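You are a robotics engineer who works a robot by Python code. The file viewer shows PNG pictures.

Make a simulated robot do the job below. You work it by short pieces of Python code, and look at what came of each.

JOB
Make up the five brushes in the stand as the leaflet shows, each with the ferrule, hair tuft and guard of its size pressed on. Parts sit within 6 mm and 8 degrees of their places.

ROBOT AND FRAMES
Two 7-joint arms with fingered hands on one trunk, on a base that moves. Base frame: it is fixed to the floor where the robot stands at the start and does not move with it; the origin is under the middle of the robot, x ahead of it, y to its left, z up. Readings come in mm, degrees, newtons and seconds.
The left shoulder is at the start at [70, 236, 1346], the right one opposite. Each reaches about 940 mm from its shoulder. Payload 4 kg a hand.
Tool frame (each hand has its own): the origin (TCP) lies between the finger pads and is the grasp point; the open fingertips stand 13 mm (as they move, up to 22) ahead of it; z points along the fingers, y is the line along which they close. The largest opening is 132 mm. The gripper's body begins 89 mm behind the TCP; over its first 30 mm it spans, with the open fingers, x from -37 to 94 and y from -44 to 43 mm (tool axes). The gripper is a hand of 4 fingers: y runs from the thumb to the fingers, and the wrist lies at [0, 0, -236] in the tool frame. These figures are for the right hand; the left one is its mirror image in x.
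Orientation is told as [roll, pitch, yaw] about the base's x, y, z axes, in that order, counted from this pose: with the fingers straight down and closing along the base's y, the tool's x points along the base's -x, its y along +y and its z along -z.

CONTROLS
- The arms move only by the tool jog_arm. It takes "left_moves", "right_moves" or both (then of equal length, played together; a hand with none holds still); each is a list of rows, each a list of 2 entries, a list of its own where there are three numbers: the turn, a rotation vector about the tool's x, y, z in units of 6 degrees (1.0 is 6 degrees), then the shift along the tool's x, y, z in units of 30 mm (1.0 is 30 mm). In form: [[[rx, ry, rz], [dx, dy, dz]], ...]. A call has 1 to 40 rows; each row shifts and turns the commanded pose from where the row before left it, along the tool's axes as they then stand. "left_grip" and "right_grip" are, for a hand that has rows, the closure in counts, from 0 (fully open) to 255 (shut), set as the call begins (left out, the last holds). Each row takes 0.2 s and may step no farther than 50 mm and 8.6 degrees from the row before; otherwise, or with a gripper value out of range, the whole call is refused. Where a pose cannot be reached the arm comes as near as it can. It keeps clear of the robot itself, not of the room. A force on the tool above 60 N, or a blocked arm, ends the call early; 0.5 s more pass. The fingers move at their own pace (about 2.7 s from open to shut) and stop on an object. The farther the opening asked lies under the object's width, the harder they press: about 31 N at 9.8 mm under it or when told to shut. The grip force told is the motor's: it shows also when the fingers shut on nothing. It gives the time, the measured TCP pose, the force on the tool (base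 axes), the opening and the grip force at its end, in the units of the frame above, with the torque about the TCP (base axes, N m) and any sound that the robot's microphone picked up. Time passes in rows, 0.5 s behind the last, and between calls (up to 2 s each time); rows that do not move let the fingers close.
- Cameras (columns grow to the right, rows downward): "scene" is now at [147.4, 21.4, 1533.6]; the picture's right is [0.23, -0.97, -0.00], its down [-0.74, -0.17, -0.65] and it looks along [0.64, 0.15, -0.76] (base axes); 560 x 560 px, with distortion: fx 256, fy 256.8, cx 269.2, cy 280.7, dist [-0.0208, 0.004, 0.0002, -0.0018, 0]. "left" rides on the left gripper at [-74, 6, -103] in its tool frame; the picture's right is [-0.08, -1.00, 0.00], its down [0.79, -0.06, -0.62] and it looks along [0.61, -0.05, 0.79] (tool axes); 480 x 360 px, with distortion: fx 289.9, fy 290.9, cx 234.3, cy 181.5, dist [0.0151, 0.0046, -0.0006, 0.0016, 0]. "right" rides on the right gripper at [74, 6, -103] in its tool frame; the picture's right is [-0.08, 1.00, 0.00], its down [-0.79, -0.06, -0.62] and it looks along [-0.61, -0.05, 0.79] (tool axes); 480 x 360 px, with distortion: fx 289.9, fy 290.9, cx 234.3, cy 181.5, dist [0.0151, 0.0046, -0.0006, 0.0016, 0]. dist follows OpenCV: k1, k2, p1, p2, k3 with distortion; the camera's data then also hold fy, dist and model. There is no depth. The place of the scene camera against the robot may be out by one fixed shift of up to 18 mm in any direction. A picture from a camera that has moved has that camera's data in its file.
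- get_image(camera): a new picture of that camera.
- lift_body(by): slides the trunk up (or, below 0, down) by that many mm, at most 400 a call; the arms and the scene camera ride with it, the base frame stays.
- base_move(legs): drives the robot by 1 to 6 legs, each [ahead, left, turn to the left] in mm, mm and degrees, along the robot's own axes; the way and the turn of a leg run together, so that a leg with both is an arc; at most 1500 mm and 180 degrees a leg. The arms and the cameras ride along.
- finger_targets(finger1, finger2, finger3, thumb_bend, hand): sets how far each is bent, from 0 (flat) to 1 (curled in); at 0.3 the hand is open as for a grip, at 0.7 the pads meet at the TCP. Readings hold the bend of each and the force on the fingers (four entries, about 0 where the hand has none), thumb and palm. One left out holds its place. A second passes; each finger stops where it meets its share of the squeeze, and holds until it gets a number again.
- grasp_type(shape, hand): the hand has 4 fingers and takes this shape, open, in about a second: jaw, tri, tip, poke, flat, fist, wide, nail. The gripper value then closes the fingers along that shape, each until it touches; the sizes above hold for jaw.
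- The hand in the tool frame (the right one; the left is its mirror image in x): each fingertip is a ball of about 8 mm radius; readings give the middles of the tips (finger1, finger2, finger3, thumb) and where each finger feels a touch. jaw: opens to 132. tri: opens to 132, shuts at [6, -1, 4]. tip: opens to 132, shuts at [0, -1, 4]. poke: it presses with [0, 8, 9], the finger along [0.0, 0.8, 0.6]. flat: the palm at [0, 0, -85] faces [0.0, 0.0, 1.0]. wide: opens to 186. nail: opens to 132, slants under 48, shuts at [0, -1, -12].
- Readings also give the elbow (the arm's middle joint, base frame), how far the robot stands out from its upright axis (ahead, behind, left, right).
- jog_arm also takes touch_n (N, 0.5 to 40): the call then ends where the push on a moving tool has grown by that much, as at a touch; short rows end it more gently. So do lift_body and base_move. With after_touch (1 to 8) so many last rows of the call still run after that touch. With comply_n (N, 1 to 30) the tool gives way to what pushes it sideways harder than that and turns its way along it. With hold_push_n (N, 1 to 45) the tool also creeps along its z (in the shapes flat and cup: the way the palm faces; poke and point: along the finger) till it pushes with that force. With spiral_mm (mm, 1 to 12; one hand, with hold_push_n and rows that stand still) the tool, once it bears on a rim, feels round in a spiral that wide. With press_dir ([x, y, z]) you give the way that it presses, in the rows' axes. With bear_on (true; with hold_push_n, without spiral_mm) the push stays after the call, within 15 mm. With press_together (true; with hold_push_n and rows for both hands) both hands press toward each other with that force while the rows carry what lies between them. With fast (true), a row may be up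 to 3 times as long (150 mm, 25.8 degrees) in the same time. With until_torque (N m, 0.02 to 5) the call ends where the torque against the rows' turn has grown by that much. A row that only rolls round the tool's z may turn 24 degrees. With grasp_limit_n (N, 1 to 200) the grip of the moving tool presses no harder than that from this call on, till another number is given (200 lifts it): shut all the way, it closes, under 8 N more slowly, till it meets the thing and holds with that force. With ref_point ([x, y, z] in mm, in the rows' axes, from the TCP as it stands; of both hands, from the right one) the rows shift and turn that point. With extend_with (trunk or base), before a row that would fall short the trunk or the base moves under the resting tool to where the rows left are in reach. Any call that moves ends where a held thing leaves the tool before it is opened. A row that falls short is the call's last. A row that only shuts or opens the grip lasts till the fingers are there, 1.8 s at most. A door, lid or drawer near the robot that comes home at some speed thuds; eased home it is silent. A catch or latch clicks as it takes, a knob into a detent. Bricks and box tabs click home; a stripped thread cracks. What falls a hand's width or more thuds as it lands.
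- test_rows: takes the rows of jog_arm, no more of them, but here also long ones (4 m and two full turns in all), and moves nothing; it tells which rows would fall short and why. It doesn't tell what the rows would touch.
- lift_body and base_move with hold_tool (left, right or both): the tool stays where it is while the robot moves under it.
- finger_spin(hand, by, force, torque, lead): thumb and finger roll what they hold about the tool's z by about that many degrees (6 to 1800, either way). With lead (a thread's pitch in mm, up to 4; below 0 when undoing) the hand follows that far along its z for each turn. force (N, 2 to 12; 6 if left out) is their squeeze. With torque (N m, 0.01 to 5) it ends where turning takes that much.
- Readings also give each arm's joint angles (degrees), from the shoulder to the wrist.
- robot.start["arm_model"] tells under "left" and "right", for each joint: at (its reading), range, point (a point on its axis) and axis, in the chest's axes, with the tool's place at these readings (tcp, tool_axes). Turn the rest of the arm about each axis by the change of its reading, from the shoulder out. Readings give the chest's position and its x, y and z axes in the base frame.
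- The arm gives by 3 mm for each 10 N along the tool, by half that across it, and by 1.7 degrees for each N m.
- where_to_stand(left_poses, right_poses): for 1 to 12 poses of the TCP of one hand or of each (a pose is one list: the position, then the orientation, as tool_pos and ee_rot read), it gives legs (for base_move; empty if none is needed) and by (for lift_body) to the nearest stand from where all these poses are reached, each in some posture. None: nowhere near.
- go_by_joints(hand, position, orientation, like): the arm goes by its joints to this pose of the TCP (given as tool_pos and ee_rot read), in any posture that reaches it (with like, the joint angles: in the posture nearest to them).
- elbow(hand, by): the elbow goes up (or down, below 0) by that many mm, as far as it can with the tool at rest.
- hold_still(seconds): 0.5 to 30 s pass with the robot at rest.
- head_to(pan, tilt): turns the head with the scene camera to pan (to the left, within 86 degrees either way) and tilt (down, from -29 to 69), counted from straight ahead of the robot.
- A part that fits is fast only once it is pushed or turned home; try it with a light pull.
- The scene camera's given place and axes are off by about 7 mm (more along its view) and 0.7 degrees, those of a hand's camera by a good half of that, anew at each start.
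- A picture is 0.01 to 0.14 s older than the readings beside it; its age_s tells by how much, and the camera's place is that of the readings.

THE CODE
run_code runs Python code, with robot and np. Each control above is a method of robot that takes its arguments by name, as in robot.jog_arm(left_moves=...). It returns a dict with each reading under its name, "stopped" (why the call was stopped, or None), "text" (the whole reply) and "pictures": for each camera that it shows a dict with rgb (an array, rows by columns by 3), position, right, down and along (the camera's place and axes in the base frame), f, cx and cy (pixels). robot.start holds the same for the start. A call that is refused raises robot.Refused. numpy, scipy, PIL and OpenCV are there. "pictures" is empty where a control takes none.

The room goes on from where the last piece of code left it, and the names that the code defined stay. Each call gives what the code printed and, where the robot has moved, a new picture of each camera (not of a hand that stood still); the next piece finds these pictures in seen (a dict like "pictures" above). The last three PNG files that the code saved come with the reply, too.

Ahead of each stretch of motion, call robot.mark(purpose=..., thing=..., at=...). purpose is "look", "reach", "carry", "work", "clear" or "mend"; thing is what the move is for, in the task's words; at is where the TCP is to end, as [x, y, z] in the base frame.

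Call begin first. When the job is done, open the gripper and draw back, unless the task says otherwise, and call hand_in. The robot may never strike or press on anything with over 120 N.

Request:
begin()

```text
The code runs in /workdir/runs/start0.
t: 0.0
left_tool_pos: [380.0, 156.3, 1153.0]
left_ee_rot: [-0.1, 0.0, 0.1]
left_contact_force: [0.2, 0.4, -0.4]
left_ft_torque: [0.01, -0.04, 0.01]
left_finger_gap: 131.8
left_finger_force: 0.1
left_shape: jaw
left_bend: [0.3, 0.3, 0.3, 0.3]
left_finger forces: [0.0, 0.1, 0.1, 0.0, 0.1, 0.0]
left_fingertips: [[-22.7, 74.7, 5.7], [-0.8, 73.5, 5.1], [22.3, 73.7, 5.1], [-0.4, -75.8, 4.3]]
left_joint angles: [120.1, 40.6, -98.5, 134.4, -82.0, 24.0, -86.2]
left_elbow: [316.8, 438.8, 1484.3]
right_tool_pos: [493.6, -267.5, 1178.1]
right_ee_rot: [0.0, -0.1, 0.0]
right_contact_force: [0.2, -1.2, 0.3]
right_ft_torque: [-0.01, 0.02, -0.02]
right_finger_gap: 131.7
right_finger_force: 0.1
right_shape: jaw
right_bend: [0.3, 0.3, 0.3, 0.3]
right_finger forces: [0.0, 0.0, 0.1, 0.1, 0.0, 0.1]
right_fingertips: [[23.0, 74.4, 5.1], [-0.5, 73.6, 5.0], [-22.9, 74.5, 4.9], [-0.1, -75.5, 3.9]]
right_joint angles: [-38.3, 139.8, 44.9, 111.9, -69.3, 31.6, 62.2]
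right_elbow: [260.1, -442.4, 1549.6]
trunk travel left (down, up): [-825.0, 115.0]
robot x, y, heading: [1.0, 0.6, 0.0]
stands out: [547.0, 288.0, 508.0, 526.0]
chest position: [3.6, -0.1, 1345.0]
chest axes: [[1.0, 0.0, -0.0032], [0.0, 1.0, 0.0002], [0.0032, -0.0002, 1.0]]
head pan, tilt: [13.2, 49.0]
at 0 s; pictures: scene, right, left
```

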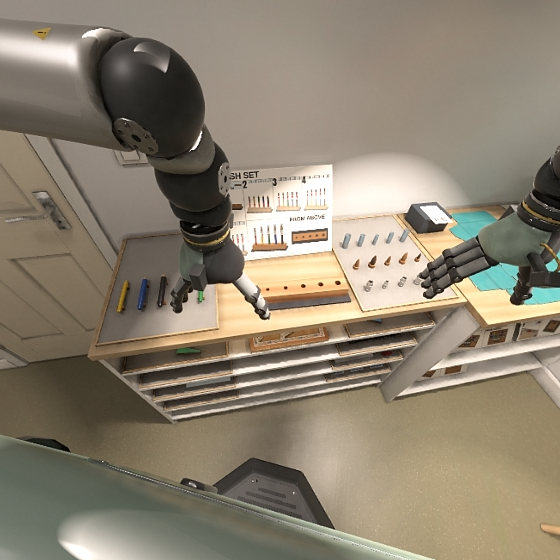

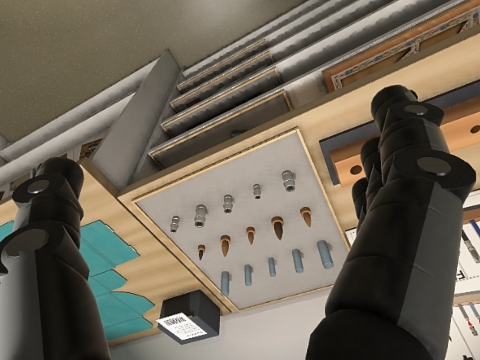

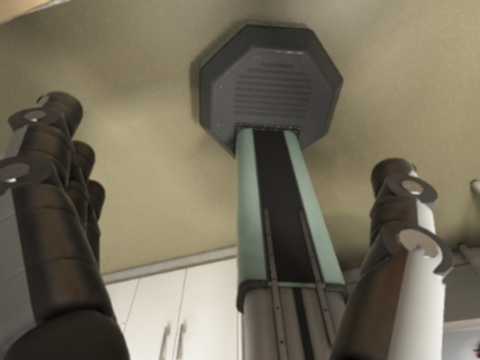

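```python
from PIL import Image
import cv2, json
print(robot.start.keys())
for k,v in robot.start.items():
    if k not in ('pictures','text'): print(k, v)
P=robot.start['pictures']
for c in P:
    print(c,{k:(v if k!='rgb' else v.shape) for k,v in P[c].items()})
def save(img,name,box=None,s=1):
    im=Image.fromarray(img)
    if box: im=im.crop(box)
    im=im.resize((int(im.width*s),int(im.height*s)),Image.LANCZOS)
    im.save(name)
save(P['scene']['rgb'],'a.png',(210,150,350,320),7)
save(P['scene']['rgb'],'b.png',(80,200,480,360),3)
save(P['right']['rgb'],'c.png',(120,110,380,330),4)
```

```text
dict_keys(['stopped', 'text', 't', 'left_tool_pos', 'left_ee_rot', 'left_contact_force', 'left_ft_torque', 'left_finger_gap', 'left_finger_force', 'left_shape', 'left_bend', 'left_finger forces', 'left_fingertips', 'left_joint angles', 'left_elbow', 'right_tool_pos', 'right_ee_rot', 'right_contact_force', 'right_ft_torque', 'right_finger_gap', 'right_finger_force', 'right_shape', 'right_bend', 'right_finger forces', 'right_fingertips', 'right_joint angles', 'right_elbow', 'trunk travel left (down, up)', 'robot x, y, heading', 'stands out', 'chest position', 'chest axes', 'head pan, tilt', 'pictures', 'arm_model'])
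stopped None
t 0.0
left_tool_pos [380.0, 156.3, 1153.0]
left_ee_rot [-0.1, 0.0, 0.1]
left_contact_force [0.2, 0.4, -0.4]
left_ft_torque [0.01, -0.04, 0.01]
left_finger_gap 131.8
left_finger_force 0.1
left_shape jaw
left_bend [0.3, 0.3, 0.3, 0.3]
left_finger forces [0.0, 0.1, 0.1, 0.0, 0.1, 0.0]
left_fingertips [[-22.7, 74.7, 5.7], [-0.8, 73.5, 5.1], [22.3, 73.7, 5.1], [-0.4, -75.8, 4.3]]
left_joint angles [120.1, 40.6, -98.5, 134.4, -82.0, 24.0, -86.2]
left_elbow [316.8, 438.8, 1484.3]
right_tool_pos [493.6, -267.5, 1178.1]
right_ee_rot [0.0, -0.1, 0.0]
right_contact_force [0.2, -1.2, 0.3]
right_ft_torque [-0.01, 0.02, -0.02]
right_finger_gap 131.7
right_finger_force 0.1
right_shape jaw
right_bend [0.3, 0.3, 0.3, 0.3]
right_finger forces [0.0, 0.0, 0.1, 0.1, 0.0, 0.1]
right_fingertips [[23.0, 74.4, 5.1], [-0.5, 73.6, 5.0], [-22.9, 74.5, 4.9], [-0.1, -75.5, 3.9]]
right_joint angles [-38.3, 139.8, 44.9, 111.9, -69.3, 31.6, 62.2]
right_elbow [260.1, -442.4, 1549.6]
trunk travel left (down, up) [-825.0, 115.0]
robot x, y, heading [1.0, 0.6, 0.0]
stands out [547.0, 288.0, 508.0, 526.0]
chest position [3.6, -0.1, 1345.0]
chest axes [[1.0, 0.0, -0.0032], [0.0, 1.0, 0.0002], [0.0032, -0.0002, 1.0]]
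head pan, tilt [13.2, 49.0]
arm_model {'left': {'at': [120.14, 40.6, -98.48, 134.39, -82.0, 24.04, -86.15], 'range': [[-66.0, 170.0], [-23.0, 147.0], [-147.0, 147.0], [2.0, 144.0], [-84.0, 84.0], [-115.0, 115.0], [-172.0, 172.0]], 'point': [[65.7, 162.5, 0.5], [65.7, 235.8, 0.4], [134.0, 303.6, 40.4], [313.2, 438.3, 139.7], [339.4, 158.5, 117.2], [371.6, 156.3, 45.7], [371.9, 156.3, -9.3]], 'axis': [[0.0, -1.0, 0.0002], [-0.5048, 0.0002, 0.8632], [-0.6555, -0.6508, -0.3832], [0.4164, 0.1118, -0.9023], [-0.9091, 0.0603, -0.4121], [0.0663, 0.9978, -0.0001], [-0.0052, 0.0004, 1.0]], 'slides': [False, False, False, False, False, False, False], 'tcp': [372.9, 156.2, -190.7], 'tool_axes': [[-1.0, -0.0009, -0.0052], [-0.0009, 1.0, -0.0004], [0.0052, -0.0004, -1.0]]}, 'right': {'at': [-38.31, 139.8, 44.9, 111.92, -69.33, 31.57, 62.21], 'range': [[-66.0, 170.0], [-23.0, 147.0], [-147.0, 147.0], [2.0, 144.0], [-84.0, 84.0], [-115.0, 115.0], [-172.0, 172.0]], 'point': [[65.7, -162.0, 0.5], [65.7, -235.2, 0.5], [114.8, -302.5, 63.2], [255.8, -442.5, 206.8], [448.0, -247.3, 140.0], [484.7, -266.6, 73.3], [485.1, -266.6, 18.3]], 'axis': [[0.0, -1.0, 0.0002], [-0.7866, 0.0001, 0.6174], [0.4716, -0.6454, 0.6009], [-0.2729, 0.5412, 0.7954], [0.7505, -0.3975, 0.528], [0.4668, 0.8843, 0.0023], [0.0056, -0.0004, -1.0]], 'slides': [False, False, False, False, False, False, False], 'tcp': [486.1, -266.7, -163.0], 'tool_axes': [[-1.0, 0.0006, -0.0056], [0.0006, 1.0, -0.0004], [0.0056, -0.0004, -1.0]]}}
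scene {'position': array([ 147.4,   21.4, 1533.6]), 'right': array([ 2.283e-01, -9.736e-01, -9.000e-04]), 'down': array([-0.7372, -0.1722, -0.6533]), 'along': array([ 0.6359,  0.1498, -0.7571]), 'f': 256.0, 'cx': 269.2, 'cy': 280.7, 'fy': 256.8, 'dist': array([-0.0208,  0.004 ,  0.0002, -0.0018,  0.    ]), 'model': 'radial', 'age_s': 0.031, 'rgb': (560, 560, 3)}
right {'position': array([ 419.8, -260.4, 1280.3]), 'right': array([ 0.0778,  0.997 , -0.    ]), 'down': array([ 0.7857, -0.0613,  0.6156]), 'along': array([ 0.6137, -0.0479, -0.7881]), 'f': 289.9, 'cx': 234.3, 'cy': 181.5, 'fy': 290.9, 'dist': array([ 0.0151,  0.0046, -0.0006,  0.0016,  0.    ]), 'model': 'radial', 'age_s': 0.037, 'rgb': (360, 480, 3)}
left {'position': array([ 455.1,  162. , 1255.1]), 'right': array([ 0.0783, -0.9969, -0.0011]), 'down': array([-0.7839, -0.0623,  0.6178]), 'along': array([-0.616 , -0.0476, -0.7863]), 'f': 289.9, 'cx': 234.3, 'cy': 181.5, 'fy': 290.9, 'dist': array([ 0.0151,  0.0046, -0.0006,  0.0016,  0.    ]), 'model': 'radial', 'age_s': 0.034, 'rgb': (360, 480, 3)}
at 0 s; pictures: a.png, b.png, c.png
```

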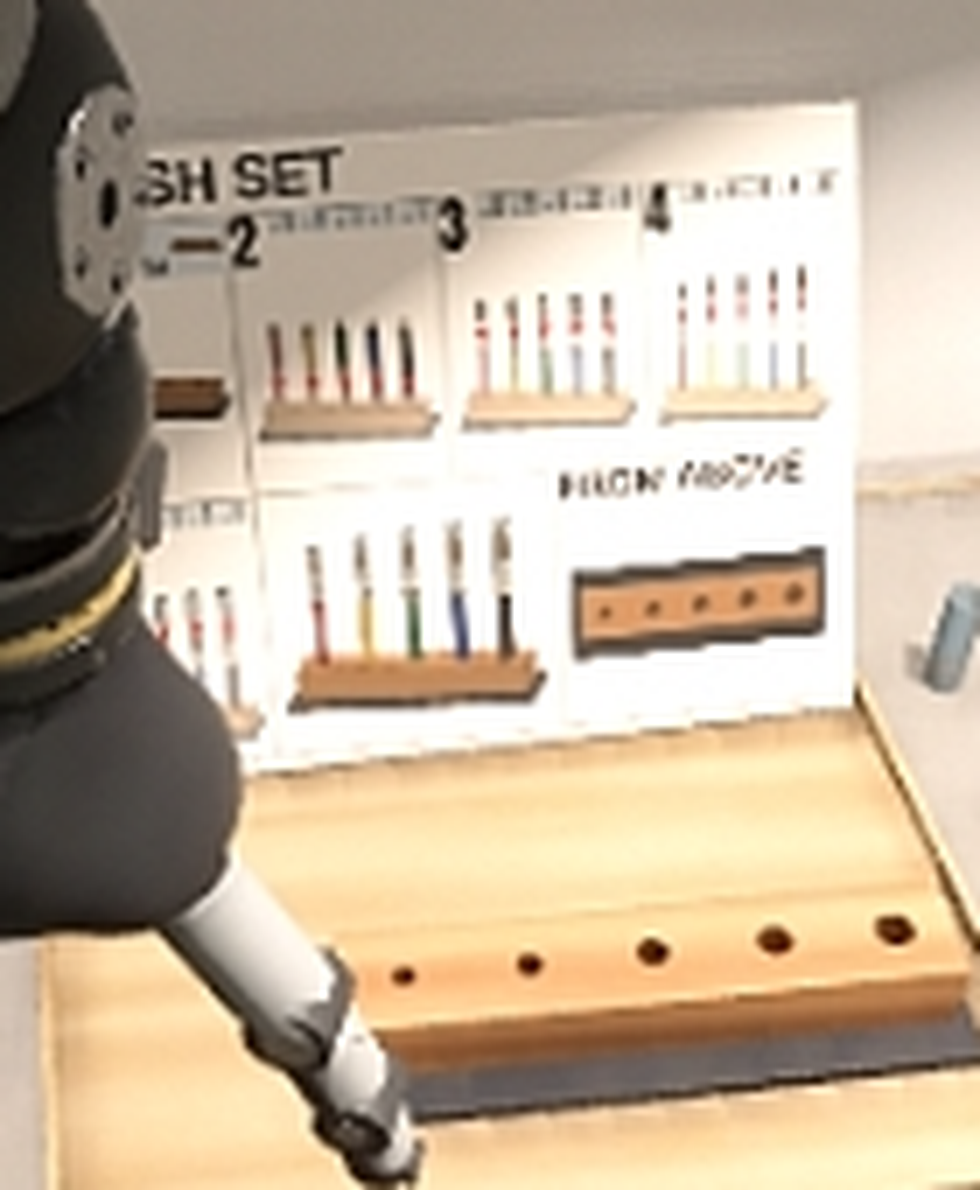

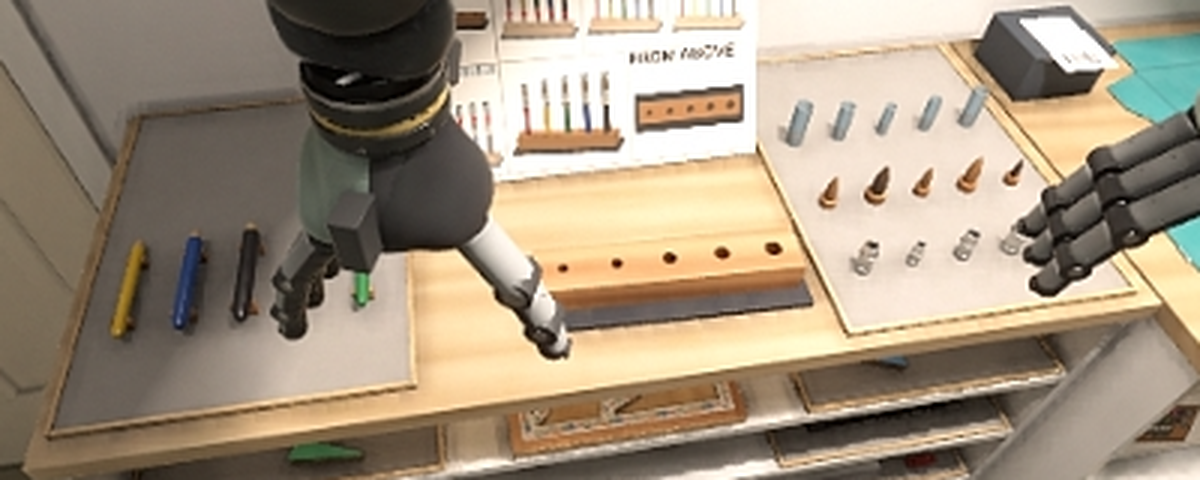

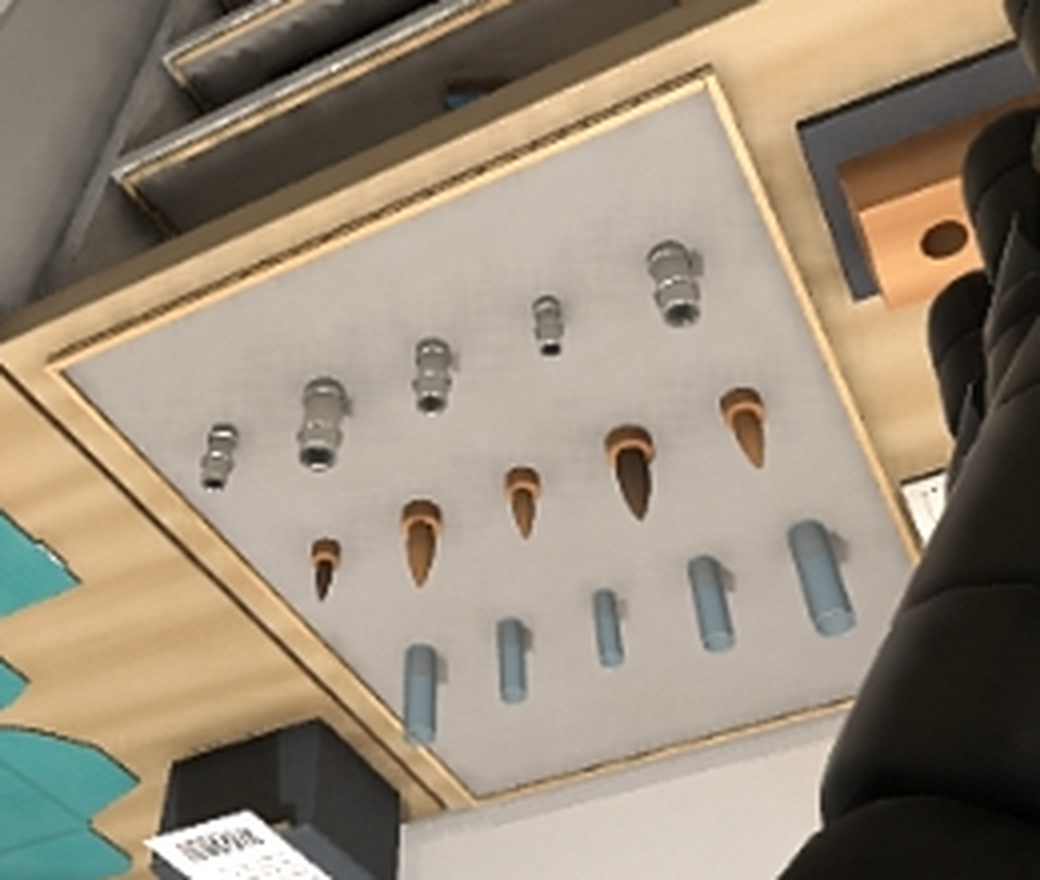

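```python
from scipy.spatial.transform import Rotation as Rot
from scipy.optimize import least_squares
np.set_printoptions(precision=1,suppress=True,linewidth=160)
def Kmat(p): return np.array([[p['f'],0,p['cx']],[0,p.get('fy',p['f']),p['cy']],[0,0,1.]])
def Rcam(p):
    R=np.array([p['right'],p['down'],p['along']],float).T
    u,s,vt=np.linalg.svd(R); return u@vt
def ray(p,uv):
    n=cv2.undistortPoints(np.array([[uv]],float),Kmat(p),np.array(p['dist'],float))[0,0]
    d=Rcam(p)@np.array([n[0],n[1],1.]); return np.array(p['position'],float),d/np.linalg.norm(d)
def proj(p,X):
    X=np.atleast_2d(np.array(X,float))
    Xc=(X-p['position'])@Rcam(p)
    uv,_=cv2.projectPoints(Xc,np.zeros(3),np.zeros(3),Kmat(p),np.array(p['dist'],float))
    return uv[:,0,:]
def onz(p,uv,z):
    o,d=ray(p,uv); return o+d*(z-o[2])/d[2]
def tri(obs):
    A=np.zeros((3,3));b=np.zeros(3);rs=[]
    for p,uv in obs:
        o,d=ray(p,uv);M=np.eye(3)-np.outer(d,d);A+=M;b+=M@o;rs.append((o,M))
    X=np.linalg.solve(A,b)
    return X,[float(np.linalg.norm(M@(X-o))) for o,M in rs]
S0=P['scene'];R0=P['right']
def sc(u,v): return (80+(u+.5)/3-.5,200+(v+.5)/3-.5)
def rc(u,v): return (120+(u+.5)/4-.5,110+(v+.5)/4-.5)
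pairs={'trayFL':((848,333),(709,70)),'trayFR':((1135,291),(50,367)),'trayBR':((945,44),(472,798)),
'hole5':((773,248),(944,239)),'matFR':((813,304),(797,124)),
'tuftA':((836,177),(759,467)),'tuftB':((888,165),(642,518)),'tuftC':((933,168),(526,538)),'tuftD':((981,156),(420,585)),'tuftE':((1023,160),(323,599)),
'ferA':((872,245),(681,314)),'ferB':((920,244),(551,349)),'ferC':((972,234),(431,404)),
'gA':((804,104),(837,623)),'gE':((980,92),(420,733))}
for k,(a,b) in pairs.items():
    print(k,*tri([(S0,sc(*a)),(R0,rc(*b))]))
```

```text
trayFL [ 665.4 -169.3  838.4] [8.331487594225566, 8.331487594225676]
trayFR [ 835.3 -517.4  803.7] [5.494967122877816, 5.494967122877786]
trayBR [1263.8 -318.   830.1] [5.961386353769123, 5.961386353769156]
hole5 [731.1 -74.7 880.2] [7.742198633768011, 7.742198633767963]
matFR [ 694.4 -130.2  840. ] [8.626568380994478, 8.626568380994357]
tuftA [ 868.2 -142.4  876.8] [6.163220125184613, 6.1632201251847345]
tuftB [ 893.9 -202.   885.2] [6.8870631176807, 6.887063117680597]
tuftC [ 921.9 -262.7  869.4] [5.532481856308592, 5.532481856308521]
tuftD [ 961.4 -325.1  867. ] [5.902655435272127, 5.902655435272145]
tuftE [ 986.5 -386.3  852.4] [4.498944846443196, 4.498944846443]
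ferA [ 766.9 -184.3  875.1] [6.79301288123798, 6.793012881237869]
ferB [ 795.9 -243.5  860.2] [6.421220978678718, 6.421220978678879]
ferC [ 829.  -305.3  858.1] [5.782476341894656, 5.782476341894669]
gA [977.  -95.8 894.4] [6.459052099261084, 6.459052099261325]
gE [1100.1 -339.1  870. ] [2.0272745190462285, 2.027274519045993]
at 0 s; pictures: none, as the robot has not moved
```

```python
for z in (845,):
  for k,uv in {'benchFL':(25,472),'benchFR':(1160,302),'LtrayFL':(48,436),'LtrayFR':(415,385),'LtrayBL':(130,117),'RtrayFL':(848,333),'RtrayFR':(1135,291),'RtrayBR':(945,44),'leafBR':(757,152),'leafB2':(500,181),
   'yel0':(118,335),'yel1':(139,242),'blu0':(179,327),'blu1':(196,232),'blk0':(240,320),'blk1':(251,225),'grn0':(361,306),'matFR':(813,304),'matF2':(570,329)}.items():
    print(k,onz(S0,sc(*uv),z))
for k,uv in {'h1':(563,268),'h2':(617,263),'h3':(669,258),'h4':(722,253),'h5':(773,248)}.items(): print(k,onz(S0,sc(*uv),882))
for k,uv in {'trayFL':(709,70),'trayFR':(50,367),'trayBR':(472,798)}.items(): print(k,onz(R0,rc(*uv),845))
help(robot)
```

```text
benchFL [330.  594.3 845. ]
benchFR [ 792.6 -511.1  845. ]
LtrayFL [367.4 597.2 845. ]
LtrayFR [504.  266.9 845. ]
LtrayBL [811.9 802.5 845. ]
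RtrayFL [ 670.1 -165.5  845. ]
RtrayFR [ 802.8 -486.8  845. ]
RtrayBR [1250.6 -315.   845. ]
leafBR [936.9 -48.8 845. ]
leafB2 [807.3 266.4 845. ]
yel0 [488.2 600.9 845. ]
yel1 [611.2 656.  845. ]
blu0 [512.7 542.1 845. ]
blu1 [641. 598. 845.]
blk0 [536.4 481.9 845. ]
blk1 [666.4 538.8 845. ]
grn0 [584.2 360.5 845. ]
matFR [ 700.9 -127.4  845. ]
matF2 [607.1 128.3 845. ]
h1 [658.5 148.1 882. ]
h2 [678.8  92.1 882. ]
h3 [698.8  37.5 882. ]
h4 [719.4 -18.8 882. ]
h5 [739.7 -73.7 882. ]
trayFL [ 653.1 -174.5  845. ]
trayFR [ 793.2 -495.8  845. ]
trayBR [1224.3 -313.8  845. ]
Help on Robot in module __main__ object:

class Robot(builtins.object)
 |  Methods defined here:
 |
 |  __getattr__(self, name)
 |
 |  __init__(self)
 |      Initialize self.  See help(type(self)) for accurate signature.
 |
 |  ----------------------------------------------------------------------
 |  Data descriptors defined here:
 |
 |  __dict__
 |      dictionary for instance variables
 |
 |  __weakref__
 |      list of weak references to the object
 |
 |  ----------------------------------------------------------------------
 |  Data and other attributes defined here:
 |
 |  Refused = <class '__main__.Refused'>
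at 0 s; pictures: none, as the robot has not moved
```

```python
L0=P['left']
print(tri([(S0,(254,458)),(L0,(246,23))]), tri([(S0,(302,470)),(L0,(309,27))]))
print(onz(S0,(175,424),0),onz(S0,(388,402),0),onz(S0,(254,458),100),onz(L0,(246,23),100),onz(L0,(246,23),200))
AM=robot.start['arm_model']
def rotv(v): return Rot.from_rotvec(v).as_matrix()
def fk(h,q,full=False):
    m=AM[h];R=np.eye(3);t=np.zeros(3);pts=[];ax=[]
    for i in range(7):
        a=np.array(m['axis'][i]);a=a/np.linalg.norm(a);p=np.array(m['point'][i])
        pts.append(R@p+t);ax.append(R@a)
        Ri=rotv(a*np.radians(q[i]-m['at'][i]))
        t=R@(p-Ri@p)+t;R=R@Ri
    T=np.array(m['tool_axes']).T
    if full: return R@np.array(m['tcp'])+t,R@T,np.array(pts),np.array(ax)
    return R@np.array(m['tcp'])+t,R@T
RD=np.diag([-1.,1,-1])
def rpy2R(r): return Rot.from_euler('xyz',r,degrees=True).as_matrix()@RD
def R2rpy(R): return Rot.from_matrix(R@RD.T).as_euler('xyz',degrees=True)
def ik(h,p,R,q0,it=80):
    rg=np.array(AM[h]['range']);q=np.array(q0,float);mid=rg.mean(1);half=(rg[:,1]-rg[:,0])/2
    for k in range(it):
        pp,RR,pts,ax=fk(h,q,True)
        e=np.r_[(p-pp)/300,Rot.from_matrix(R@RR.T).as_rotvec()]
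        J=np.vstack([np.cross(ax,pp-pts).T/300,ax.T])
        Ji=J.T@np.linalg.inv(J@J.T+1e-3*np.eye(6))
        g=-((q-mid)/half)**5*0.15 if k<it-8 else np.zeros(7)
        dq=np.degrees(Ji@e+(np.eye(7)-Ji@J)@g)
        dq*=min(1,15/np.abs(dq).max())
        q=np.clip(q+dq,rg[:,0],rg[:,1])
    pp,RR=fk(h,q)
    return q,np.linalg.norm(p-pp),np.degrees(np.linalg.norm(Rot.from_matrix(R@RR.T).as_rotvec())),np.minimum(q-rg[:,0],rg[:,1]-q).min()
for ub,vb,zc in ((180,-200,1250),(180,-300,1250),(180,-100,1250)):
    print('stand',ub,vb,zc)
    def rel(u,v,z): return np.array([u-ub,v-vb,z-zc],float)
    for n,(u,v,z),r in [('yel',(750,367,865),(0,0,0)),('grn',(750,107,865),(0,0,0)),('h1',(659,-115,950),(0,-90,0)),('h5',(659,-355,950),(0,-90,0)),('h1y',(659,-115,950),(0,-90,-40)),('h5y',(659,-355,950),(0,-90,-40))]:
        print(' L',n,*ik('left',rel(u,v,z),rpy2R(r),AM['left']['at']))
    for n,(u,v,z),r in [('ferA',(636,-466,875),(0,0,0)),('gA',(864,-466,890),(0,0,0)),('gE',(864,-737,890),(0,0,0)),('h1',(659,-115,1030),(0,0,0)),('h5',(659,-355,1030),(0,0,0))]:
        print(' R',n,*ik('right',rel(u,v,z),rpy2R(r),AM['right']['at']))
```

```text
(array([271.6, 114.9, 175. ]), [4.793016218162844, 4.793016218162844]) (array([276.1, -96.6, 175.6]), [3.1107921067364677, 3.1107921067365214])
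[334.7 585.    0. ] [ 708.8 -537.3    0. ] [276.4 124.7 100. ] [261.1 107.  100. ] [277.9 111.8 200. ]
stand 180 -200 1250
 L yel [ 100.7   50.  -134.6   55.1  -62.7   25.8 -171.4] 3.770565843246231e-13 1.2415858802495205e-14 0.6465411560946563
 L grn [  97.9   41.9 -117.1   85.3  -68.8    7.7 -136.5] 2.5421149729252077e-13 5.881633143956587e-14 15.150311879000654
 L h1 [  86.4  -23.  -147.   107.7  -84.   -11.3   38. ] 231.22379057648908 81.36668937121394 0.0
 L h5 [   1.5  -23.  -116.5    2.   -84.  -115.    33.8] 540.9930984711714 72.89189809532712 0.0
 L h1y [  72.7   46.3 -147.   121.7   75.2  -11.6 -172. ] 11.885592639691518 50.4092847531341 0.0
 L h5y [  93.6  -23.  -144.4  106.6  -69.8 -102.6  -55.5] 3.5689837793806043 0.36955306213835715 0.0
 R ferA [-59.5 141.8  33.2 116.5 -47.8   6.6  68.7] 8.038873388460929e-14 1.1148857299329804e-13 5.240027257082829
 R gA [-66.  147.   36.6  63.3 -49.5  34.3  50.4] 140.99787610954584 17.143320048457227 0.0
 R gE [-66.  147.   -1.5  39.9  -5.5  60.   58.3] 143.30993109906242 14.669945061236396 0.0
 R h1 [-65.9 147.   75.9 100.1 -72.3  21.6  97.9] 200.86398187408975 30.53159615159539 0.0
 R h5 [-53.  147.   57.7 113.5 -66.5  24.3  79.2] 10.008212456699013 2.731639877067986 0.0
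stand 180 -300 1250
 L yel [  89.2   40.3 -147.    21.9  -50.1   57.5 -172. ] 54.18881816761915 9.051842223721442 0.0
 L grn [  98.6   49.4 -119.3   78.5  -68.8   10.  -150.5] 3.410605131648481e-13 6.527506004830239e-14 15.17152409040365
 L h1 [  86.5  -23.  -147.   122.5  -84.    -4.7   47.9] 256.3606495904638 83.56627909572363 0.0
 L h5 [  60.5  -23.  -147.    62.2  -84.   -52.    31.4] 289.76362747430204 81.94972566136704 0.0
 L h1y [  70.8   67.8 -141.1  120.2   60.6    5.  -172. ] 0.3144528404709289 43.049596614275956 0.0
 L h5y [  91.6   -9.  -147.   116.4  -74.5 -115.   -52.6] 3.7861718738263734 1.2329706322841425 0.0
 R ferA [-66.  147.   48.5 115.2 -54.8   5.   80.5] 30.928637541437617 4.557454298774667 0.0
 R gA [-66.  147.   44.3  66.9 -53.   29.7  58.1] 192.38662629348306 22.771529377931763 0.0
 R gE [-66.  147.   13.7  52.6 -29.5  49.2  48. ] 104.09052336271314 12.967532349691847 0.0
 R h1 [-66.  147.   77.1  96.  -70.4  21.2 105.2] 300.6463003832101 41.372913700471216 0.0
 R h5 [-63.5 147.   72.4 107.3 -74.5  21.5  86.7] 73.30467767301818 13.41952298803455 0.0
stand 180 -100 1250
 L yel [  99.5   51.6 -122.6   71.7  -67.9   13.3 -159. ] 4.43961293735052e-13 4.5123111487137345e-14 12.967920131662936
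 L grn [  97.6   30.9 -116.4   86.7  -68.     7.9 -124.2] 2.3437142008433856e-13 3.0882763449330575e-14 16.031333786926012
 L h1 [  77.7  -23.  -147.    85.8  -84.   -23.9   28.9] 259.4821270365087 80.48537567206766 0.0
 L h5 [   2.1  -23.  -115.3    2.   -84.  -115.    17. ] 602.6782800010174 60.276754480260045 0.0
 L h1y [  91.3   -3.9 -147.   119.   -76.4 -115.   -50.1] 11.900314072733876 5.72456393390947 0.0
 L h5y [  99.8  -23.  -145.7   98.7  -38.5  -89.5  -79.7] 129.2336841052853 12.524648947011379 0.0
 R ferA [-52.5 132.6  21.4 112.6 -45.8   9.3  53.7] 1.7053025658242404e-13 5.841956895508405e-14 13.520073939476575
 R gA [-66.  147.   25.   57.9 -41.1  41.9  46.1] 109.4798279268134 13.70430530928105 0.0
 R gE [-66.  144.7  -2.3  23.2   1.   69.6  55.7] 240.74208531124606 20.757821673721548 0.0
 R h1 [-64.5 147.   74.  105.1 -74.2  21.5  90. ] 107.88677239972554 18.515963313683145 0.0
 R h5 [-41.9 141.7  40.2 115.7 -60.5  25.9  67.9] 6.355287432313019e-14 1.3826563790229672e-14 5.306540875343501
at 0 s; pictures: none, as the robot has not moved
```

```python
rng=np.random.default_rng(0)
def iks(h,p,R,n=14):
    rg=np.array(AM[h]['range']);out=[]
    for k in range(n):
        q0=rg[:,0]+(rg[:,1]-rg[:,0])*rng.uniform(.1,.9,7)
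        q,e,a,m=ik(h,p,R,q0,60)
        if e<1 and a<.5 and not any(np.abs(q-o[0]).max()<25 for o in out): out.append((q,m))
    return sorted(out,key=lambda o:-o[1])
import time
t0=time.time()
for ub,vb,zc in ((170,-200,1300),):
    def rel(u,v,z): return np.array([u-ub,v-vb,z-zc],float)
    for n,(u,v,z),r in [('yel',(750,367,865),(0,0,0)),('grn',(750,107,865),(0,0,0)),('h1',(659,-115,950),(0,-90,0)),('h5',(659,-355,950),(0,-90,0)),('h1y',(659,-115,950),(0,-90,-40)),('h5y',(659,-355,950),(0,-90,-40)),('h5y',(659,-355,950),(0,-90,-70))]:
        for q,m in iks('left',rel(u,v,z),rpy2R(r)): print(' L',n,r,q,round(m),fk('left',q,True)[2][3])
    for n,(u,v,z),r in [('ferA',(636,-466,875),(0,0,0)),('gA',(864,-466,890),(0,0,0)),('gE',(864,-737,890),(0,0,0)),('h1',(659,-115,1030),(0,0,0)),('h5',(659,-355,1030),(0,0,0))]:
        for q,m in iks('right',rel(u,v,z),rpy2R(r)): print(' R',n,r,q,round(m),fk('right',q,True)[2][3])
print(time.time()-t0)
```

```text
L yel (0, 0, 0) [ 86.3  19.  120.4  40.1  67.7  19.6 -63.9] 16 [383.7 374.7 -34.9]
 L yel (0, 0, 0) [ 78.6  45.8 -96.9  33.1 -75.2   8.1 168.8] 3 [324.3 463.3 -54.6]
 L yel (0, 0, 0) [  92.9   45.4 -136.7   47.8  -55.4   29.9 -169. ] 3 [325.8 468.   -8.3]
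 L grn (0, 0, 0) [  81.5   41.2  -98.7   75.8  -74.7   -2.6 -145.3] 9 [343.9 441.1 -45.2]
 L grn (0, 0, 0) [  24.7    1.7   10.4   86.7   -7.6 -111.7   87. ] 3 [ 239.9  251.7 -301.2]
 L grn (0, 0, 0) [  24.6    7.1   -0.3   86.2   17.7 -112.1   70.8] 3 [ 238.6  278.4 -299.4]
 L grn (0, 0, 0) [ 94.3 -21.8 122.1  79.7  60.6   9.3 -59.2] 1 [398.3 131.4   9.7]
 L h1 (0, -90, 0) [-22.5   7.9 -38.9 115.2  38.4   2.7  81.9] 29 [ -43.5  263.8 -329.6]
 L h5 (0, -90, 0) [ -5.1 -18.3 -62.6  78.9  62.3  10.   81.5] 5 [  52.3  100.2 -320.5]
 L h1y (0, -90, -40) [-22.2   8.4   2.6 114.9 -38.8   3.2  98.7] 29 [ -34.   288.  -329.6]
 L h1y (0, -90, -40) [ -1.6  50.3 -50.7 115.9  20.1   6.3 122.1] 28 [  79.4  487.4 -240.7]
 L h5y (0, -90, -40) [ -6.8   5.2 -44.5 103.    4.7  -4.5  88.7] 28 [  47.6  245.3 -347.7]
 L h5y (0, -90, -70) [ 29.1  27.8 -70.8  96.2  -1.   10.7 126.4] 46 [ 231.6  371.6 -274.6]
 L h5y (0, -90, -70) [  6.9   9.8 -30.4  93.8 -39.3   3.8 102.4] 33 [ 134.8  278.8 -338.6]
 R ferA (0, 0, 0) [  88.3   49.9 -109.   107.7  -71.    -7.    56.8] 13 [ 311.9 -481.7  -16.4]
 R gA (0, 0, 0) [ 54.    4.6  12.4  40.7 -58.  -98.7 -43.3] 16 [ 364.  -269.7 -177. ]
 R gA (0, 0, 0) [ 91.   -6.6 132.4  38.1  61.8  32.8 140.6] 15 [ 413.8 -218.   -13.3]
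 R gA (0, 0, 0) [  51.2    1.3   -9.1   46.3   47.8 -100.7 -132.6] 14 [ 356.3 -237.8 -192.4]
 R gA (0, 0, 0) [  87.2   11.3 -121.8   29.7  -70.2   26.2   23.9] 14 [ 410.5 -276.8  -32. ]
 R gA (0, 0, 0) [  45.8    2.     2.    56.1   -0.  -102.1  -92.8] 13 [ 337.1 -248.5 -218.2]
 R h1 (0, 0, 0) [ 112.8   -5.2 -112.6   85.4  -67.1   24.8   91. ] 17 [ 386.5 -174.9  123.5]
 R h5 (0, 0, 0) [ 115.6   31.6 -116.9  110.5  -70.5   16.    76.4] 13 [ 351.4 -393.5  122.9]
4.47903847694397
at 0 s; pictures: none, as the robot has not moved
```

```python
qd=[30,15,0,70,0,-95,87]
for ub,vb,zc in ((180,-110,1345),(180,-110,1400),(200,-150,1400),(200,-150,1345),(160,-60,1400)):
    print('stand',ub,vb,zc)
    def rel(u,v,z): return np.array([u-ub,v-vb,z-zc],float)
    for n,(u,v,z),r in [('yel',(750,367,862),(0,0,0)),('blk',(750,238,862),(0,0,0)),('blkup',(750,238,1000),(0,0,0)),('grn',(750,107,862),(0,0,0)),('grnup',(750,107,960),(0,-10,0)),('h1',(659,-115,950),(0,-90,-30)),('h5',(659,-355,950),(0,-90,-45))]:
        q,e,a,m=ik('left',rel(u,v,z),rpy2R(r),qd)
        print(' L',n,q,round(e,1),round(a,1),round(m),fk('left',q,True)[2][3]+[ub,vb,zc])
```

```text
stand 180 -110 1345
 L yel [  27.4   12.4   23.3   71.    -3.  -101.    66.7] 0.0 0.0 14 [ 427.4  212.  1060.5]
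 L blk [  21.7    5.7    9.2   82.3    6.9 -104.9   72.7] 0.0 0.0 10 [ 403.3  165.1 1036.9]
 L blkup [  29.4    7.8    8.7   94.1    4.2 -115.    75.1] 39.6 9.6 0 [ 442.5  177.6 1062.2]
 L grn [  20.8    1.7   -7.8   84.8   15.8 -106.    81.5] 0.0 0.0 9 [ 399.3  131.5 1032.4]
 L grnup [  19.8    4.6   -9.7  102.8   16.2 -112.7   83.8] 0.0 0.0 2 [ 393.1  148.5 1030.2]
 L h1 [-21.6  10.9 -27.2 108.5  -0.9   5.4  89.3] 0.0 0.0 34 [ 146.   177.1 1015.3]
 L h5 [  2.   -0.8 -55.2  85.2  10.2   2.7  91.8] 0.0 0.0 22 [276.5  95.2 999.4]
stand 180 -110 1400
 L yel [ 27.   12.7  23.7  62.6  -6.9 -92.4  70.2] 0.0 0.0 23 [ 424.9  214.2 1114.7]
 L blk [ 20.9   4.7  10.8  74.9   3.6 -96.5  74.7] 0.0 0.0 18 [ 398.8  159.8 1089. ]
 L blkup [  25.4    7.4    8.1   90.3    6.9 -115.    73.3] 7.5 1.8 0 [ 421.9  174.8 1103.5]
 L grn [ 19.5  -0.1  -5.6  77.6  13.6 -97.4  81.7] 0.0 0.0 18 [ 392.3  121.8 1084.1]
 L grnup [  16.2    3.4   -9.2   98.2   17.7 -104.6   81.7] 0.0 0.0 10 [ 373.1  141.4 1076.2]
 L h1 [-20.5   8.  -25.   97.8  -4.   13.8  87.4] 0.0 0.0 31 [ 152.5  161.  1066.3]
 L h5 [  1.7  -3.5 -52.6  73.8   7.9  12.1  91. ] 0.0 0.0 19 [ 276.2   79.4 1056.2]
stand 200 -150 1400
 L yel [ 26.2  15.   28.2  62.2  -9.4 -92.3  67.7] 0.0 0.0 23 [ 438.1  189.8 1115.7]
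 L blk [ 18.9   5.9  16.1  77.3   1.4 -97.2  71.5] 0.0 0.0 18 [ 406.8  130.2 1084.6]
 L blkup [  23.4    8.8   13.4   92.5    5.3 -115.    69.4] 10.5 2.6 0 [ 430.6  145.9 1099.1]
 L grn [ 15.9   1.6  -1.   82.5  12.  -98.8  78.7] 0.0 0.0 16 [ 392.3   94.8 1075.6]
 L grnup [  12.7    4.2   -3.4  102.4   16.4 -105.6   77.4] 0.0 0.0 9 [ 373.3  109.2 1069.6]
 L h1 [-26.    8.5 -17.2 101.3 -11.3  15.4  86.8] 0.0 0.0 31 [ 142.6  127.5 1076.9]
 L h5 [ -4.8   0.7 -47.2  82.1   2.2  11.6  87.5] 0.0 0.0 24 [ 258.7   66.6 1052.3]
stand 200 -150 1345
 L yel [  26.7   14.4   28.1   70.6   -5.2 -100.9   63.8] 0.0 0.0 14 [ 441.   186.6 1061.3]
 L blk [  19.8    6.9   14.5   84.5    5.2 -105.6   69. ] 0.0 0.0 9 [ 411.5  135.3 1032.6]
 L blkup [  27.6    9.6   13.7   96.3    3.3 -115.    70.8] 43.4 10.5 0 [ 451.7  151.  1057.8]
 L grn [  17.3    3.4   -3.    89.5   13.9 -107.3   78.5] 0.0 0.0 8 [ 399.6  104.5 1024. ]
 L grnup [  16.4    5.6   -3.8  107.    14.9 -113.9   79.5] 0.0 0.0 1 [ 394.1  117.4 1022.8]
 L h1 [-27.9  11.2 -18.9 112.1  -8.2   7.6  89.6] 0.0 0.0 32 [ 132.7  143.2 1028.2]
 L h5 [ -4.8   3.2 -49.7  93.    4.8   2.6  88.7] 0.0 0.0 26 [257.5  81.1 996.8]
stand 160 -60 1400
 L yel [ 27.8   9.9  18.2  63.   -3.7 -92.6  73. ] 0.0 0.0 22 [ 411.8  244.9 1113.7]
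 L blk [ 23.4   2.8   4.8  71.8   6.4 -95.6  78.2] 0.0 0.0 19 [ 393.  195. 1095.]
 L blkup [  27.7    5.5    1.8   87.5    9.2 -115.    77.5] 3.7 0.9 0 [ 415.1  209.9 1109.6]
 L grn [ 23.8  -3.  -10.2  71.1  15.4 -95.4  85.2] 0.0 0.0 20 [ 395.   151.9 1096.5]
 L grnup [  20.5    1.7  -15.8   92.6   20.  -103.2   85.7] 0.0 0.0 12 [ 376.4  177.4 1086. ]
 L h1 [-13.7   6.3 -34.   92.4   4.6  12.4  88.5] 0.0 0.0 29 [ 170.   196.2 1056.8]
 L h5 [  9.3 -10.3 -58.5  61.4  14.5  13.8  96.4] 0.0 0.0 13 [ 297.1   87.3 1070.8]
at 0 s; pictures: none, as the robot has not moved
```

```python
ub,vb,zc=180,-110,1400
def rel(u,v,z): return np.array([u-ub,v-vb,z-zc],float)
qL,e,a,m=ik('left',rel(700,238,1040),rpy2R((0,-40,0)),qd);print(qL,e,a,m)
def lin(h,qa,qb,n=11):
    for s in np.linspace(0,1,n):
        p,R,pts,ax=fk(h,np.array(qa)*(1-s)+np.array(qb)*s,True)
        print(round(s,1),p+[ub,vb,zc],R[:,2].round(2),'wr',pts[5]+[ub,vb,zc],'el',pts[3]+[ub,vb,zc])
lin('left',AM['left']['at'],qL)
for r in ((0,0,0),(0,-30,0),(0,0,60),(0,0,-60),(0,0,90),(0,0,-90)):
  print(r)
  for q,m in iks('right',rel(640,-500,1020),rpy2R(r),25): print('   ',q,round(m))
qR,e,a,m=ik('right',rel(640,-500,1050),rpy2R((0,-20,0)),[90,50,-110,105,-70,0,57]);print(qR,e,a,m)
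lin('right',AM['right']['at'],qR)
```

```text
[  5.9 -11.5  16.7 125.6  55.8 -90.1  14.1] 8.276526715781663e-13 1.7317099828565375e-13 11.520925804739557
0.0 [ 552.9   46.2 1209.3] [ 0. -0. -1.] wr [ 551.6   46.3 1445.7] el [ 493.2  328.3 1539.7]
0.1 [ 554.8  -98.8 1220.3] [ 0.1 -0.4 -0.9] wr [ 539.5  -12.1 1439.7] el [ 530.3  301.4 1499.5]
0.2 [ 530.9 -229.6 1286.8] [ 0.  -0.7 -0.7] wr [ 521.5  -57.4 1448.5] el [ 557.6  274.1 1449.2]
0.3 [ 513.5 -309.2 1404.5] [ 0.  -1.  -0.3] wr [ 507.6  -82.5 1471.1] el [ 572.7  246.8 1391.7]
0.4 [ 535.5 -313.9 1540.2] [ 0.1 -1.   0.2] wr [ 507.1  -82.7 1499.9] el [ 574.1  219.8 1330. ]
0.5 [ 609.5 -242.7 1641.1] [ 0.4 -0.8  0.5] wr [ 524.6  -57.2 1521.6] el [ 561.1  193.1 1267.7]
0.6 [ 715.7 -118.  1658.6] [ 0.7 -0.5  0.6] wr [ 556.7   -9.3 1521.5] el [ 533.9  166.9 1208.4]
0.7 [ 810.    22.9 1573.6] [ 0.9 -0.1  0.4] wr [ 591.6   54.2 1488.5] el [ 493.3  141.1 1155.3]
0.8 [ 847.4  142.1 1407.6] [ 1.   0.1 -0.1] wr [ 612.1  123.4 1420.1] el [ 441.1  115.7 1111.8]
0.9 [ 806.8  215.1 1211.8] [ 0.9  0.1 -0.5] wr [ 601.1  187.8 1324.9] el [ 379.6   90.4 1080.4]
1.0 [ 700.  238. 1040.] [ 0.6 -0.  -0.8] wr [ 548.  238. 1221.] el [ 312.1   65.3 1063.5]
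(0, 0, 0)
    [-51.6 132.5  17.4 110.  -43.2  10.9  50.6] 14
    [  93.    66.5 -106.4  105.9  -76.6   -2.5   39. ] 7
    [108.7 -16.  127.6 109.   54.2   7.4  90.7] 7
(0, -30, 0)
    [ -4.6  82.8 -13.6 127.3 -51.4 -32.2  24.4] 17
    [ 62.7  87.8 -85.6 127.7 -44.9 -30.7  26.7] 16
    [-37.1 109.7   1.  128.4 -25.8 -27.6  34. ] 16
    [   0.7   -7.    24.7  128.1   35.1 -100.7 -149.6] 14
    [106.4 -10.3 129.6 126.7  61.9 -34.9  67.9] 13
(0, 0, 60)
    [-52.5 130.8  19.9 109.8 -45.7  10.2 -10.4] 13
    [  93.5   66.4 -107.1  106.   -76.4   -2.3  -21. ] 8
    [107.8 -16.6 126.3 108.8  55.6   6.9  31.3] 6
(0, 0, -60)
    [-52.7 130.5  20.2 109.8 -46.   10.1 109.5] 13
    [112.8 -12.7 133.4 109.6  47.6   9.6 148.2] 10
    [  89.7   66.8 -102.2  105.7  -78.2   -3.3   98.5] 6
(0, 0, 90)
    [-52.2 131.4  19.  109.9 -44.8  10.4 -40. ] 14
    [  95.9   66.1 -110.3  106.2  -75.1   -1.7  -50.6] 9
    [107.7 -16.7 126.2 108.8  55.7   6.9   1.3] 6
(0, 0, -90)
    [-53.7 128.9  22.7 109.5 -48.3   9.4 138.6] 12
    [  92.1   66.6 -105.2  105.9  -77.1   -2.7  128.8] 7
[ 76.2  82.1 -86.  124.1 -67.4 -19.7  37.9] 2.4116620165382783e-13 9.650956573351524e-14 16.63935716955335
0.0 [ 666.1 -376.7 1237. ] [ 0. -0. -1.] wr [ 664.7 -376.6 1473.3] el [ 435.8 -552.5 1606.8]
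0.1 [ 669.2 -467.9 1253.1] [ 0.1 -0.1 -1. ] wr [ 643.7 -452.2 1487.5] el [ 383.2 -583.5 1614.9]
0.2 [ 654.7 -545.1 1257.4] [ 0.2 -0.1 -1. ] wr [ 613.3 -518.9 1488.6] el [ 332.9 -611.7 1607.9]
0.3 [ 631.6 -602.4 1245.6] [ 0.2 -0.1 -1. ] wr [ 580.2 -571.8 1474.2] el [ 289.3 -636.6 1587.2]
0.4 [ 609.1 -636.7 1218.6] [ 0.2 -0.1 -1. ] wr [ 551.4 -607.5 1445.9] el [ 256.2 -657.3 1555.8]
0.5 [ 594.1 -647.6 1181.7] [ 0.3 -0.1 -1. ] wr [ 532.  -624.4 1408.5] el [ 236.2 -673.6 1517.7]
0.6 [ 589.5 -637.4 1141.7] [ 0.3 -0.1 -1. ] wr [ 524.1 -622.9 1368.3] el [ 230.5 -685.  1477.6]
0.7 [ 595.  -611.  1105.2] [ 0.3 -0.  -1. ] wr [ 526.6 -605.4 1331.3] el [ 238.8 -691.7 1440.3]
0.8 [ 607.6 -574.5 1076.9] [ 0.3  0.  -0.9] wr [ 536.1 -575.6 1302.1] el [ 259.2 -693.6 1410.1]
0.9 [ 623.5 -535.2 1058.5] [ 0.3  0.  -0.9] wr [ 548.3 -538.6 1282.5] el [ 288.6 -691.2 1390.6]
1.0 [ 640. -500. 1050.] [ 0.3  0.  -0.9] wr [ 559.1 -500.  1272. ] el [ 322.9 -685.  1384. ]
at 0 s; pictures: none, as the robot has not moved
```

```python
def ik_fix(h,p,R,q0,j,val):
    rg=np.array(AM[h]['range'])
    def f(q):
        pp,RR=fk(h,q);return np.r_[(p-pp),300*Rot.from_matrix(R@RR.T).as_rotvec(),q[j]-val]
    r=least_squares(f,np.clip(q0,rg[:,0]+.1,rg[:,1]-.1),bounds=(rg[:,0],rg[:,1]));return r.x,np.linalg.norm(r.fun)
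def dev(h,qa,qb):
    pa=fk(h,qa)[0];pb=fk(h,qb)[0];d=pb-pa;mx=0;lo=1e9
    for s in np.linspace(0,1,30):
        p=fk(h,np.array(qa)*(1-s)+np.array(qb)*s)[0];t=np.clip((p-pa)@d/(d@d),0,1);mx=max(mx,np.linalg.norm(p-pa-t*d));lo=min(lo,p[2])
    return round(mx),round(lo-min(pa[2],pb[2]))
for pit in (-20,-40,-60):
  for j3 in (-60,-40,-20,0,20,40):
    q,e=ik_fix('left',rel(720,238,1020),rpy2R((0,pit,0)),[10,10,j3,110,0,-70,85],2,j3)
    print(pit,j3,q,round(e,1),dev('left',AM['left']['at'],q))
```

```text
-20 -60 [  18.6   31.5  -25.7  108.1   84.  -115.    36.3] 38.1 (424, 0)
-20 -40 [  17.8   30.1  -22.7  107.6   84.  -115.    33.4] 20.4 (430, 0)
-20 -20 [  16.3   27.2  -17.2  107.9   77.7 -115.    34.2] 3.3 (436, 0)
-20 0 [  11.3   13.1    0.   111.7   45.9 -108.2   47.6] 0.0 (447, 0)
-20 20 [  12.1   -3.2   20.   113.7   -1.4 -105.4   71.1] 0.0 (457, 0)
-20 40 [  21.4  -15.3   40.   111.7  -45.1 -108.1   92.9] 0.0 (471, 0)
-40 -60 [  7.7  14.4  -9.3 119.9  84.  -95.1  21.1] 61.7 (459, 0)
-40 -40 [  8.    8.4  -3.1 119.2  84.  -94.   12.7] 45.3 (482, 0)
-40 -20 [  9.    2.2   3.1 118.6  84.  -92.6   4.3] 29.2 (507, 0)
-40 0 [ 11.   -4.8  10.2 118.   84.  -90.3  -5.2] 13.7 (537, 0)
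-40 20 [ 15.4 -14.1  20.1 117.3  84.  -86.1 -18.1] 0.1 (580, 0)
-40 40 [  9.8 -23.   40.1 121.7 -25.3 -83.8  70.1] 5.8 (491, 0)
-60 -60 [ 13.8  76.5 -60.  122.6  21.9 -40.2 158.4] 0.0 (190, 0)
-60 -40 [ -2.8  72.6 -40.  122.7  17.7 -39.5 154.9] 0.0 (196, 0)
-60 -20 [-16.4  63.2 -20.  122.9   9.8 -38.7 148.5] 0.0 (211, 0)
-60 0 [-22.6  41.6   0.  122.9  -6.4 -38.4 135.3] 0.0 (254, 0)
-60 20 [-17.4  10.1  20.  122.3 -29.8 -41.8 116.1] 0.0 (328, 0)
-60 40 [ -5.3 -14.4  40.  121.2 -48.8 -48.1  99.5] 0.0 (399, 0)
at 0 s; pictures: none, as the robot has not moved
```

```python
TH=np.radians(22.7)
RB=rotv([0,0,TH])          # bench axes in base frame
def B2W(p): return RB@np.array(p,float)
def W2B(p): return (RB.T@np.array(p,float).T).T
goal=B2W([180,-120,0])-np.array([1.0,0.6,0])
leg=rotv([0,0,-TH/2])@goal/(np.sin(TH/2)/(TH/2))
print(leg)
robot.mark(purpose="reach",thing="the bench with the brush stand",at=list(B2W([560,36,1208])))
r=robot.base_move(legs=[[float(leg[0]),float(leg[1]),22.7]])
print(r['text'])
r=robot.lift_body(by=55)
robot.mark(purpose="look",thing="leaflet and stand",at=list(r['left_tool_pos']))
r=robot.head_to(pan=-8,tilt=48)
print(r['text'])
```

```text
[200.3 -83.2   0. ]
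t: 2.5
left_tool_pos: [506.0, 247.8, 1151.6]
left_ee_rot: [0.0, 0.2, 22.4]
left_contact_force: [0.8, -0.1, 0.5]
left_ft_torque: [0.0, 0.01, 0.0]
left_finger_gap: 131.8
left_finger_force: 0.0
left_shape: jaw
left_bend: [0.3, 0.3, 0.3, 0.3]
left_finger forces: [0.0, 0.1, 0.0, 0.0, 0.0, 0.0]
left_fingertips: [[-22.7, 74.7, 5.7], [-0.8, 73.5, 5.1], [22.3, 73.7, 5.1], [-0.4, -75.8, 4.3]]
left_joint angles: [120.1, 40.6, -98.5, 134.4, -82.0, 24.1, -86.1]
left_elbow: [341.4, 485.4, 1483.2]
right_tool_pos: [771.4, -100.5, 1179.1]
right_ee_rot: [0.0, 0.3, 22.2]
right_contact_force: [-0.5, 0.7, -0.3]
right_ft_torque: [0.02, 0.01, -0.02]
right_finger_gap: 131.7
right_finger_force: 0.1
right_shape: jaw
right_bend: [0.3, 0.3, 0.3, 0.3]
right_finger forces: [0.0, 0.0, 0.0, 0.0, 0.0, 0.0]
right_fingertips: [[23.0, 74.4, 5.1], [-0.5, 73.6, 5.0], [-22.9, 74.5, 4.9], [-0.1, -75.5, 3.9]]
right_joint angles: [-38.3, 139.8, 44.9, 111.9, -69.4, 31.7, 62.2]
right_elbow: [622.8, -351.9, 1553.3]
trunk travel left (down, up): [-825.0, 115.0]
robot x, y, heading: [212.4, -40.1, 22.3]
stands out: [547.0, 288.0, 508.0, 526.0]
chest position: [218.6, -38.9, 1346.1]
chest axes: [[0.9248, 0.3804, -0.0039], [-0.3804, 0.9248, 0.0003], [0.0038, 0.0012, 1.0]]
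head pan, tilt: [13.2, 49.0]
t: 5.0
left_tool_pos: [505.6, 247.0, 1207.5]
left_ee_rot: [0.0, 0.1, 22.4]
left_contact_force: [0.1, 0.3, -0.4]
left_ft_torque: [0.0, -0.01, -0.02]
left_finger_gap: 131.8
left_finger_force: 0.0
left_shape: jaw
left_bend: [0.3, 0.3, 0.3, 0.3]
left_finger forces: [0.0, 0.0, 0.1, 0.1, 0.1, 0.1]
left_fingertips: [[-22.7, 74.7, 5.7], [-0.8, 73.5, 5.1], [22.3, 73.7, 5.1], [-0.4, -75.8, 4.3]]
left_joint angles: [120.1, 40.6, -98.4, 134.4, -82.0, 24.0, -86.2]
left_elbow: [340.0, 485.3, 1537.3]
right_tool_pos: [770.9, -101.1, 1233.6]
right_ee_rot: [0.0, 0.2, 22.2]
right_contact_force: [-0.4, 0.0, -0.6]
right_ft_torque: [-0.02, 0.01, 0.02]
right_finger_gap: 131.7
right_finger_force: 0.1
right_shape: jaw
right_bend: [0.3, 0.3, 0.3, 0.3]
right_finger forces: [0.1, 0.0, 0.0, 0.0, 0.1, 0.1]
right_fingertips: [[23.0, 74.4, 5.1], [-0.5, 73.6, 5.0], [-22.9, 74.5, 4.9], [-0.1, -75.5, 3.9]]
right_joint angles: [-38.4, 139.8, 44.9, 111.9, -69.3, 31.6, 62.2]
right_elbow: [625.3, -350.7, 1607.4]
trunk travel left (down, up): [-880.0, 60.0]
robot x, y, heading: [212.3, -40.2, 22.3]
stands out: [547.0, 288.0, 508.0, 526.0]
chest position: [216.6, -40.4, 1400.7]
chest axes: [[0.9248, 0.3804, -0.0032], [-0.3804, 0.9248, 0.0002], [0.0031, 0.001, 1.0]]
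head pan, tilt: [-8.0, 48.1]
at 5 s; pictures: scene, right, left
```

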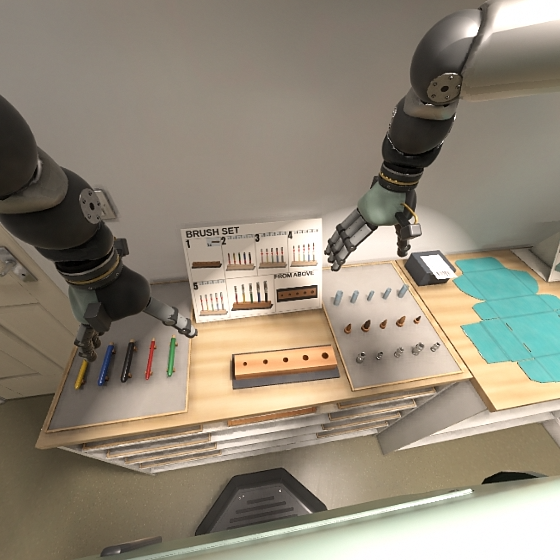

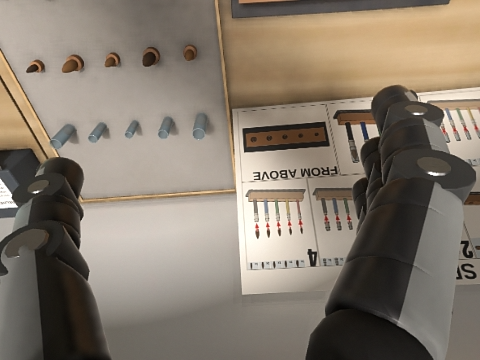

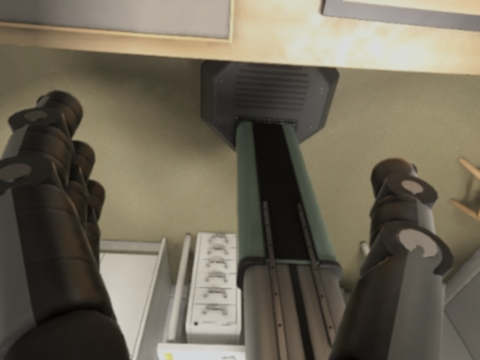

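```python
def grab(cam,n=6):
    ps=[robot.get_image(camera=cam) for i in range(n)]
    ps=[p['pictures'][cam] if 'pictures' in p else p for p in ps]
    p=dict(ps[-1]);p['rgb']=np.clip(np.mean([q['rgb'].astype(float) for q in ps],0)+.5,0,255).astype(np.uint8)
    p['position']=np.mean([q['position'] for q in ps],0)
    return p
S1=grab('scene');R1=grab('right');L1=grab('left',2)
print({k:v for k,v in S1.items() if k!='rgb'})
save(S1['rgb'],'a.png',(175,212,330,328),7)
save(np.ascontiguousarray(R1['rgb'][::-1,::-1]),'b.png',(0,50,260,280),4)
save(S1['rgb'],'c.png',(60,320,200,400),8)
```

```text
{'position': array([ 357.3,    2.9, 1590.5]), 'right': array([ 0.2, -1. ,  0. ]), 'down': array([-0.7, -0.2, -0.7]), 'along': array([ 0.6,  0.2, -0.7]), 'f': 256.0, 'cx': 269.2, 'cy': 280.7, 'fy': 256.8, 'dist': array([-0.,  0.,  0., -0.,  0.]), 'model': 'radial', 'age_s': 0.027}
at 5 s; pictures: a.png, b.png, c.png
```

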